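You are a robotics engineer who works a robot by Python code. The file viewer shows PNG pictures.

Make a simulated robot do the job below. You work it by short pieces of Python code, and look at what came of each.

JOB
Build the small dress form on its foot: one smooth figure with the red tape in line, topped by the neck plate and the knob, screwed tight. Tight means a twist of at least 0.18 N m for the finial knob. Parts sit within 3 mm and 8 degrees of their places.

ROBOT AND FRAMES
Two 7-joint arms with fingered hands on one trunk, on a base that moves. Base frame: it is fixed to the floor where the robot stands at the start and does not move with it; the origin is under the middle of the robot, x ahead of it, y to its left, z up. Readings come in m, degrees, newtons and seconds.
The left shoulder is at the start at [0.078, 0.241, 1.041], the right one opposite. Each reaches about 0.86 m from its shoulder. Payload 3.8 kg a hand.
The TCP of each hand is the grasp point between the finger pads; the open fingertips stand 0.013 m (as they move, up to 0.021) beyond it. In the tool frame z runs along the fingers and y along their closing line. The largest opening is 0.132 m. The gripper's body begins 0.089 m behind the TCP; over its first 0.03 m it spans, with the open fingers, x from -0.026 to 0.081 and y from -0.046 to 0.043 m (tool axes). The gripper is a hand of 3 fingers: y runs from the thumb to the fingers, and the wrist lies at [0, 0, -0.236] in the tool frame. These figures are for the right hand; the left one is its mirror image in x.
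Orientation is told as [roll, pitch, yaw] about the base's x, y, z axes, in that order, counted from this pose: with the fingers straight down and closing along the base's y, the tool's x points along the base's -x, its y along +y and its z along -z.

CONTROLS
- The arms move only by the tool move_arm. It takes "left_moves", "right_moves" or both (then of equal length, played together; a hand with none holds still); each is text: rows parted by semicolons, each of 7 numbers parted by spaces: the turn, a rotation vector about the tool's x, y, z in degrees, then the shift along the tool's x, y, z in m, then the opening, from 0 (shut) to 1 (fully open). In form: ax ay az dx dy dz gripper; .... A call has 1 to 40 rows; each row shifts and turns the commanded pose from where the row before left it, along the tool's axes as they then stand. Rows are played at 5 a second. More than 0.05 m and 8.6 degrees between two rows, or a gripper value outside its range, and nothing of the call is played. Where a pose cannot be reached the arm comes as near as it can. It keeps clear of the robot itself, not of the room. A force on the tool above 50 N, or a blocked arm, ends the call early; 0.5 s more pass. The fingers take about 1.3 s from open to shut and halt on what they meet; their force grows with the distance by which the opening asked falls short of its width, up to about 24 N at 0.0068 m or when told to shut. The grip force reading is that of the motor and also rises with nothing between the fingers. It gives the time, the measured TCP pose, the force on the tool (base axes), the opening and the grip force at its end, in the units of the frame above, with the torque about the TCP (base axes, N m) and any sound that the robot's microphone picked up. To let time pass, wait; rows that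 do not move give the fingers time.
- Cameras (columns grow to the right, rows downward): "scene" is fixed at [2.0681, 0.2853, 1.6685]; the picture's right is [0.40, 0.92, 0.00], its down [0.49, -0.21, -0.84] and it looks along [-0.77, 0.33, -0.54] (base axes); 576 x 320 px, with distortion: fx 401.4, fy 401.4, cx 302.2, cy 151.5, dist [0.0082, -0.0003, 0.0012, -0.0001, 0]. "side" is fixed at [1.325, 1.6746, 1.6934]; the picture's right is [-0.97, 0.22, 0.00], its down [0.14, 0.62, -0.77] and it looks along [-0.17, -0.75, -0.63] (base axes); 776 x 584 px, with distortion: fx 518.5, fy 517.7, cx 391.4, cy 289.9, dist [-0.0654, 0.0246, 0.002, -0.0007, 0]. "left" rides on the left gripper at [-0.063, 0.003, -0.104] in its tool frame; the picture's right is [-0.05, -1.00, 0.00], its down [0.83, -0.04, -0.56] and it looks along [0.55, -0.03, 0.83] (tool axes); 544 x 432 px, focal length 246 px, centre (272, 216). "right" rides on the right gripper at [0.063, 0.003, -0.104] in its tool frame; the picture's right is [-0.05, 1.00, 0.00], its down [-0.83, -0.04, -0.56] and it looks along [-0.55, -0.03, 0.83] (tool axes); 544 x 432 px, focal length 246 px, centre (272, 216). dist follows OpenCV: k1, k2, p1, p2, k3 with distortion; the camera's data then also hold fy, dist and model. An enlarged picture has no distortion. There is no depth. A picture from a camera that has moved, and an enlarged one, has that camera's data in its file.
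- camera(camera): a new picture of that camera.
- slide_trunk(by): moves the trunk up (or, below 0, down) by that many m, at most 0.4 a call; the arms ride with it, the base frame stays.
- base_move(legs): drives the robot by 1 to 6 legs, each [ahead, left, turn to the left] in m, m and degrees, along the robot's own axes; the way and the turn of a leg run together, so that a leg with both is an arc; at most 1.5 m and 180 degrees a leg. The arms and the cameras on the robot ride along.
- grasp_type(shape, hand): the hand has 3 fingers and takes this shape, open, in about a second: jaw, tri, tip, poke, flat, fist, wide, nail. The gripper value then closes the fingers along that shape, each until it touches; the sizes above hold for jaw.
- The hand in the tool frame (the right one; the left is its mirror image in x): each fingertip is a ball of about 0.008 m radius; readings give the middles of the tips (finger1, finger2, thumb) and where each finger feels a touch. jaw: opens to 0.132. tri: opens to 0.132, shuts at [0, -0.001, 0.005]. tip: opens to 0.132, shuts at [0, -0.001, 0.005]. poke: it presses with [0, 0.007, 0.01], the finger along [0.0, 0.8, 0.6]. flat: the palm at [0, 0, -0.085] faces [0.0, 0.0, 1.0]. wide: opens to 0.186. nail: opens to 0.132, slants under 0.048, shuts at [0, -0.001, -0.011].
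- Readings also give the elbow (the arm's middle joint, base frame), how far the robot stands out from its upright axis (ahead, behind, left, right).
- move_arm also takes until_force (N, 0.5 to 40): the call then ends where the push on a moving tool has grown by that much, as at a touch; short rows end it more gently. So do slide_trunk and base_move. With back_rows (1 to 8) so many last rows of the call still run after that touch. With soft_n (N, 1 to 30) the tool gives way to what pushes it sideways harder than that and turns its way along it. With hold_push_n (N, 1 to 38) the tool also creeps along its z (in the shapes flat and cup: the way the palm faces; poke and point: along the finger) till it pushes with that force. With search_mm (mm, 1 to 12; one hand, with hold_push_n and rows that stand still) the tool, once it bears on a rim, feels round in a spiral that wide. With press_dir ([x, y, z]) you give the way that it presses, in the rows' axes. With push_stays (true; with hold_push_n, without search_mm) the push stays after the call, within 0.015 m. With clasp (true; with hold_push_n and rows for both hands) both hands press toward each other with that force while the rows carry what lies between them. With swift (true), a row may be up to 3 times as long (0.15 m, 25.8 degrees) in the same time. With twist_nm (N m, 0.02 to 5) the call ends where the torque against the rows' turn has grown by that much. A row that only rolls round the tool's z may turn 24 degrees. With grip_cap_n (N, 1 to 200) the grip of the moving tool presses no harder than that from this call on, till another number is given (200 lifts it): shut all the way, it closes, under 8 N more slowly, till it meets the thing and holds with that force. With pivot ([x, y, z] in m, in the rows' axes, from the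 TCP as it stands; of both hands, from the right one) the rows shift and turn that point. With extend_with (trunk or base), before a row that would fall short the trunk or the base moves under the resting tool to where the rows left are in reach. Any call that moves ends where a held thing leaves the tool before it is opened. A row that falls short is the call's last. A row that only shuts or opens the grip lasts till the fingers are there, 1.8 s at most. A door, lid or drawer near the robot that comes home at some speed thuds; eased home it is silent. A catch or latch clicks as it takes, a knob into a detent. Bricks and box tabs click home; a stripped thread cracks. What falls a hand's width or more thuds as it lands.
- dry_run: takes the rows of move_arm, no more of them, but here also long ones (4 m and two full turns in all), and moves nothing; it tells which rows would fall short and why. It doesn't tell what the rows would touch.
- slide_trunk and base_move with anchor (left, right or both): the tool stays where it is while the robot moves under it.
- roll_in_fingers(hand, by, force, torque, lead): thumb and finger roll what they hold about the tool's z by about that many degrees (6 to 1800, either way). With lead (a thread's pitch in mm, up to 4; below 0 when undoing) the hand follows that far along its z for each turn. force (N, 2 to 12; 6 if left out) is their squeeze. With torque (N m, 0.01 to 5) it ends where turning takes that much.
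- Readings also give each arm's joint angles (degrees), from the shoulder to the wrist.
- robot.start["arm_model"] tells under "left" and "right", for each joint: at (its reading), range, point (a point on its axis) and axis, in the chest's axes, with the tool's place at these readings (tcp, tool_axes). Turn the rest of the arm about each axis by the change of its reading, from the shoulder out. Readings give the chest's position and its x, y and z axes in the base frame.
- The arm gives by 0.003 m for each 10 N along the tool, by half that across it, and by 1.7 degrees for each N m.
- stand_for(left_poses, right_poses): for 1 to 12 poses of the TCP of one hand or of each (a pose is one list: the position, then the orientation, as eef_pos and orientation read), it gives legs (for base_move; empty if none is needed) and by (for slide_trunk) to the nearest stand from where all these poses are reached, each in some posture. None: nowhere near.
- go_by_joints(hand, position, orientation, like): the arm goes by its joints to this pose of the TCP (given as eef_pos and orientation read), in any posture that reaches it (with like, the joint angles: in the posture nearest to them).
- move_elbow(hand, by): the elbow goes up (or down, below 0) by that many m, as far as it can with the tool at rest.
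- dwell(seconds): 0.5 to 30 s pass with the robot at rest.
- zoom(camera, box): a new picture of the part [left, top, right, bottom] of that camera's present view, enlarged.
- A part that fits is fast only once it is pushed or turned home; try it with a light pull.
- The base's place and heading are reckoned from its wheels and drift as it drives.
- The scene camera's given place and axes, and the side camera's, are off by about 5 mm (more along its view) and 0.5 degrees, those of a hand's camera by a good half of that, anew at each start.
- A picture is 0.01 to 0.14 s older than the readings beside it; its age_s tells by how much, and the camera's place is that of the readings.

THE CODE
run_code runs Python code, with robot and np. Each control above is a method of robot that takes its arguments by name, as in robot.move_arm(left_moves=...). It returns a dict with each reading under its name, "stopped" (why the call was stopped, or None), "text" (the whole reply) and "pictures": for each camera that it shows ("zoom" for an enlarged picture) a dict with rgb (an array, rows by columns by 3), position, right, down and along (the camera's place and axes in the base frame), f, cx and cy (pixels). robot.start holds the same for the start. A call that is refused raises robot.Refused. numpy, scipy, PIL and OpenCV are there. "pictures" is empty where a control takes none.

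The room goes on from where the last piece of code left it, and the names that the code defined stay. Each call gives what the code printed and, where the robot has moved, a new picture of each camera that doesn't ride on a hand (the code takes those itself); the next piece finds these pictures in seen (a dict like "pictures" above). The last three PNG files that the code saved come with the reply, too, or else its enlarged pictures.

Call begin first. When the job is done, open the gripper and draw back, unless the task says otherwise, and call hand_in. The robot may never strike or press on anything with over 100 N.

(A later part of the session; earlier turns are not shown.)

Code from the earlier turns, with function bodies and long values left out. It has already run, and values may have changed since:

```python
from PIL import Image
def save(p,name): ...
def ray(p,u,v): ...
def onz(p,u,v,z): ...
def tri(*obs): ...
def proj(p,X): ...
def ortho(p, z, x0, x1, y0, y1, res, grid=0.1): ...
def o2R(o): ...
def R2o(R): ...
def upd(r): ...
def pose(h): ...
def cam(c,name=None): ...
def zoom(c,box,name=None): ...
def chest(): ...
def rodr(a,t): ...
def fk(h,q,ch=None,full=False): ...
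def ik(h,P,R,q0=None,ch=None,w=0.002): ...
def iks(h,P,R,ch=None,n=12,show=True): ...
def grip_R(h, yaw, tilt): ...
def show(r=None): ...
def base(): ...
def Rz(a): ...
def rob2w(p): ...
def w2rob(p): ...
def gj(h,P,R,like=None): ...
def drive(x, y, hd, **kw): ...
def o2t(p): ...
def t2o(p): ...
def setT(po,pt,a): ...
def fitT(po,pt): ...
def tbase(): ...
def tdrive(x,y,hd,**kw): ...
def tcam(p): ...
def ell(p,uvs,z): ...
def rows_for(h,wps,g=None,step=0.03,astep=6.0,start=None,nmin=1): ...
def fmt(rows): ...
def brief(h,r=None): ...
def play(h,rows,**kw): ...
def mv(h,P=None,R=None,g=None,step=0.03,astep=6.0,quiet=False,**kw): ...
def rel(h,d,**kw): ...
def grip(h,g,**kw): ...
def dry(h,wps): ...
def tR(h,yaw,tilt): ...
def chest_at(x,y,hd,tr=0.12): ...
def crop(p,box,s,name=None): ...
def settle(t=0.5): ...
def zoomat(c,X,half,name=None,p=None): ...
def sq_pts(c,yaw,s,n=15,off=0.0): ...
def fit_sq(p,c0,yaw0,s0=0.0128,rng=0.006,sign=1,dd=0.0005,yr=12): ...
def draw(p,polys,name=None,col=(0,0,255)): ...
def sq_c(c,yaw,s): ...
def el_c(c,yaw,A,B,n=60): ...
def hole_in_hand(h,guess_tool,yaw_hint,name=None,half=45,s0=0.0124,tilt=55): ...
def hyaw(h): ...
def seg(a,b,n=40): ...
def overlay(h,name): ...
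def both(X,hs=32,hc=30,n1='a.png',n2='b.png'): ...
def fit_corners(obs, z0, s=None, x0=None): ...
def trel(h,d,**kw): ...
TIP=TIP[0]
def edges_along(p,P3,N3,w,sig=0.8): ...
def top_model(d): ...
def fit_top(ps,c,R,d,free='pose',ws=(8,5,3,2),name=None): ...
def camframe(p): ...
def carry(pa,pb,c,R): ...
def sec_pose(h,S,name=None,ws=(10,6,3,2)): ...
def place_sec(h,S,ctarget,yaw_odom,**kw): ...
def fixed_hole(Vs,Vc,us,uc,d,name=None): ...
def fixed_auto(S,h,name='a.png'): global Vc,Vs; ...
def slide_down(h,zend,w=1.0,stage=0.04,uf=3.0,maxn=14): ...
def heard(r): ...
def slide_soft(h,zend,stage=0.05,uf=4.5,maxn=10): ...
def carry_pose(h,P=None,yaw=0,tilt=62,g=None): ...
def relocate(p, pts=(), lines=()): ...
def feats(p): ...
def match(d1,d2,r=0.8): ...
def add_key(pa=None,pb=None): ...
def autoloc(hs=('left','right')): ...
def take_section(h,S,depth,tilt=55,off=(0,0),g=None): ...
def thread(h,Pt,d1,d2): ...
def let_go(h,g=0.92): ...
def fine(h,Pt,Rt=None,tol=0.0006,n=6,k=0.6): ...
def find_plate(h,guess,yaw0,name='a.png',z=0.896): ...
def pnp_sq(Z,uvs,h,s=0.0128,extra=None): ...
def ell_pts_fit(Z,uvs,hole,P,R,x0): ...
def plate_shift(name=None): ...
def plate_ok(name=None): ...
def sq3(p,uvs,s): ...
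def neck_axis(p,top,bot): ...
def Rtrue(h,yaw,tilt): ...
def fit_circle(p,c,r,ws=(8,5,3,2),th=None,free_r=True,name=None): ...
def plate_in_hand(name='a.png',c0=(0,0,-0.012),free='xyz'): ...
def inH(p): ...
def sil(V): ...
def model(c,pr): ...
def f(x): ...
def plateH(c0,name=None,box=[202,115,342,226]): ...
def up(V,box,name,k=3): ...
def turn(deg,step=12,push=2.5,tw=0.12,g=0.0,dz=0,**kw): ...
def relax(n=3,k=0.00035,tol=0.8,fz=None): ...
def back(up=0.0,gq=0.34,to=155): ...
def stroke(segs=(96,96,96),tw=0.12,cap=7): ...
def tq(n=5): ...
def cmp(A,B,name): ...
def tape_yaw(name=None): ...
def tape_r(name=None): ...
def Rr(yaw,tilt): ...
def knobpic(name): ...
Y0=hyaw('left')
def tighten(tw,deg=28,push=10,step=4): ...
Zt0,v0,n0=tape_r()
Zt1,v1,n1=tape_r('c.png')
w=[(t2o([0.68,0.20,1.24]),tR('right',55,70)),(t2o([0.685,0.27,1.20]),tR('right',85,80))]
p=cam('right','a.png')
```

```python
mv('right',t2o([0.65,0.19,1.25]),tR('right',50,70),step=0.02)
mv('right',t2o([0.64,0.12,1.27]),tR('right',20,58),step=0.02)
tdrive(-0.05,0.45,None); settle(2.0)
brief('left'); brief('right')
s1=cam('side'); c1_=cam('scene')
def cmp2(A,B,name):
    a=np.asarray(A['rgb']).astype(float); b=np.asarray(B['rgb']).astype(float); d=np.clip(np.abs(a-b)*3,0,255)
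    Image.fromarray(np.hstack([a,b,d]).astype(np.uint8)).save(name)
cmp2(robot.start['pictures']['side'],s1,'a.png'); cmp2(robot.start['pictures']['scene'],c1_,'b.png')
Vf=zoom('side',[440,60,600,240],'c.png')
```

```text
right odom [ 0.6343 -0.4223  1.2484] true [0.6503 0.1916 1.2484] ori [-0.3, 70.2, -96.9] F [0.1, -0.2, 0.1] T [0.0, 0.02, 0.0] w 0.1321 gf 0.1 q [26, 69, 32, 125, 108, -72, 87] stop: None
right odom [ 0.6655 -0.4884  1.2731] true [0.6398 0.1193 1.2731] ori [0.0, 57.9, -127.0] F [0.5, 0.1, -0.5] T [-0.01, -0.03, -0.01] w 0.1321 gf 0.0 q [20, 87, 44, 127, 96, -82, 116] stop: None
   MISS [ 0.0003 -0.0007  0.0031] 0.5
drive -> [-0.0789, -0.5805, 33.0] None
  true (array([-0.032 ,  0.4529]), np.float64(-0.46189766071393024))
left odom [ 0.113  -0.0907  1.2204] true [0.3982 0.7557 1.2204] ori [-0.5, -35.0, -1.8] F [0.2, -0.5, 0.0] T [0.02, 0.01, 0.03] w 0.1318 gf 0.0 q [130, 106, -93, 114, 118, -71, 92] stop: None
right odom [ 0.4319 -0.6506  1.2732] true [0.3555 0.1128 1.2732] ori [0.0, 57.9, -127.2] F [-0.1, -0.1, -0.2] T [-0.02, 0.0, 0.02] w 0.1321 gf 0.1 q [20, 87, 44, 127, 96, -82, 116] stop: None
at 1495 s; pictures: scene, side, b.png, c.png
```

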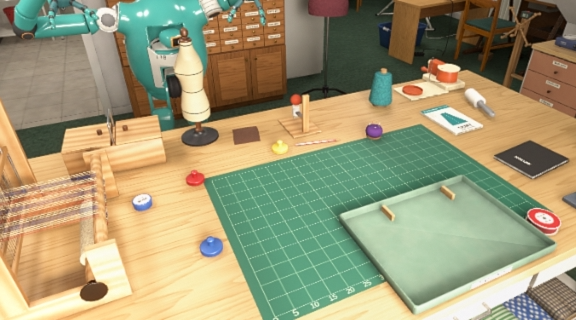

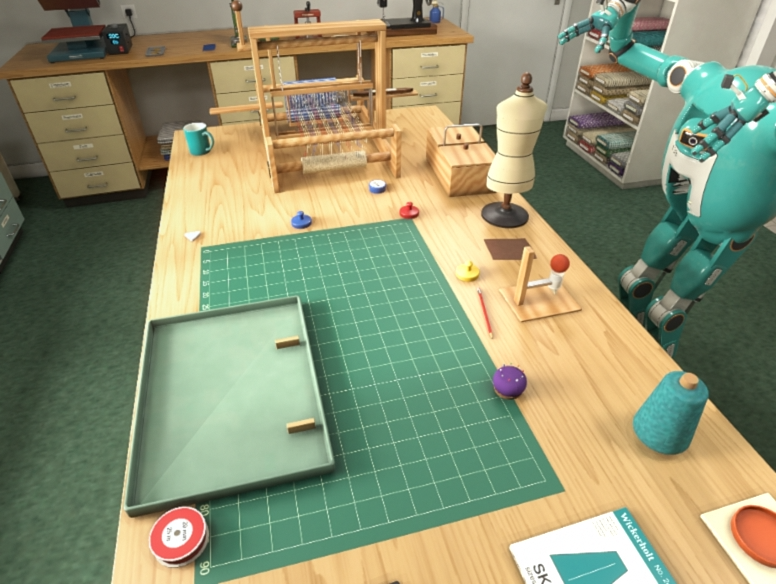

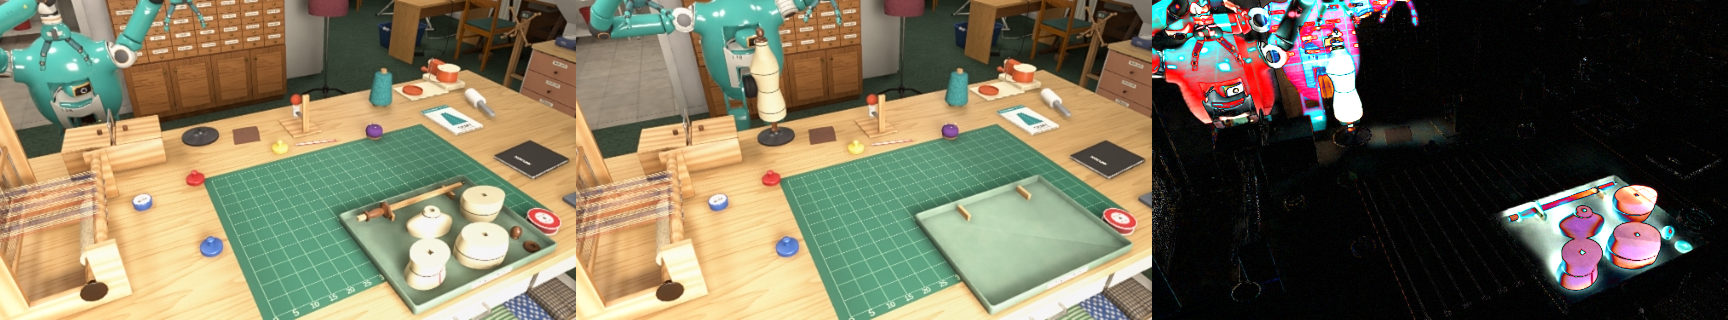

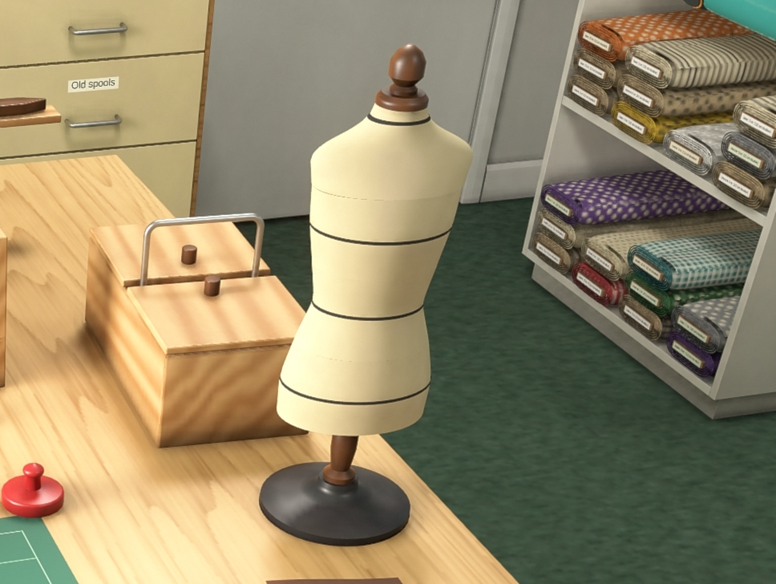

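```python
a=np.asarray(robot.start['pictures']['side']['rgb']).astype(float); b=np.asarray(s1['rgb']).astype(float)
Image.fromarray(np.clip(np.abs(a-b)*3,0,255).astype(np.uint8)).save('a.png')
Vs=zoomat('side',TIP,24,'b.png'); Vc=zoomat('scene',TIP,20,'c.png')
```

```text
at 1495 s; pictures: a.png, b.png, c.png
```

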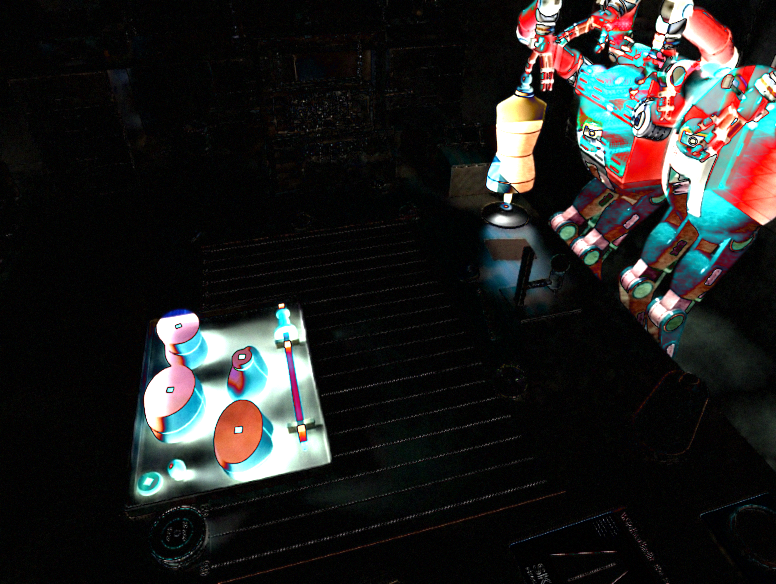

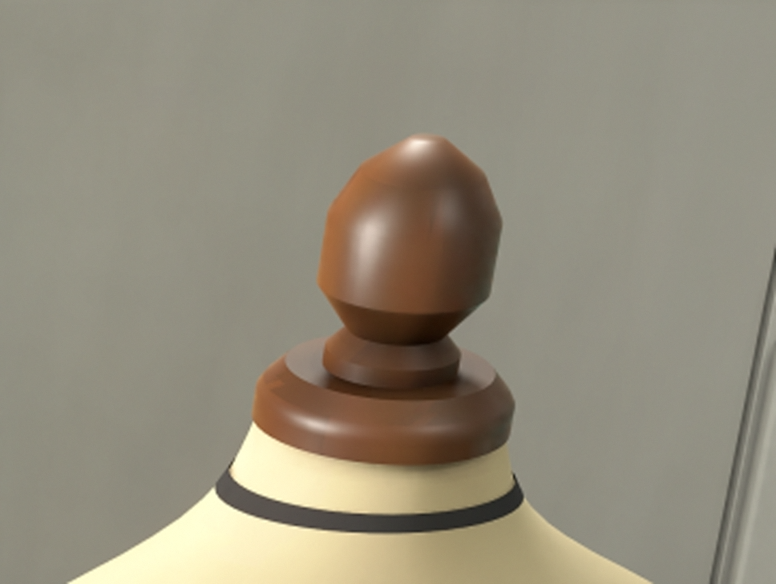

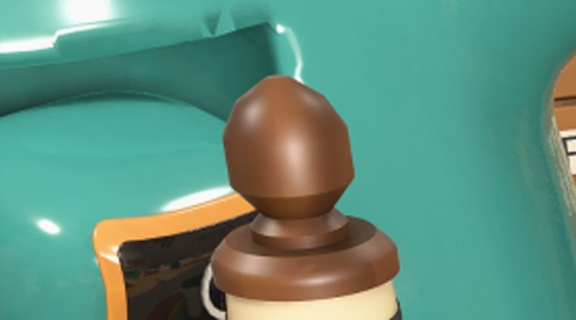

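Request:
hand_in()

```text
Handed in.
```

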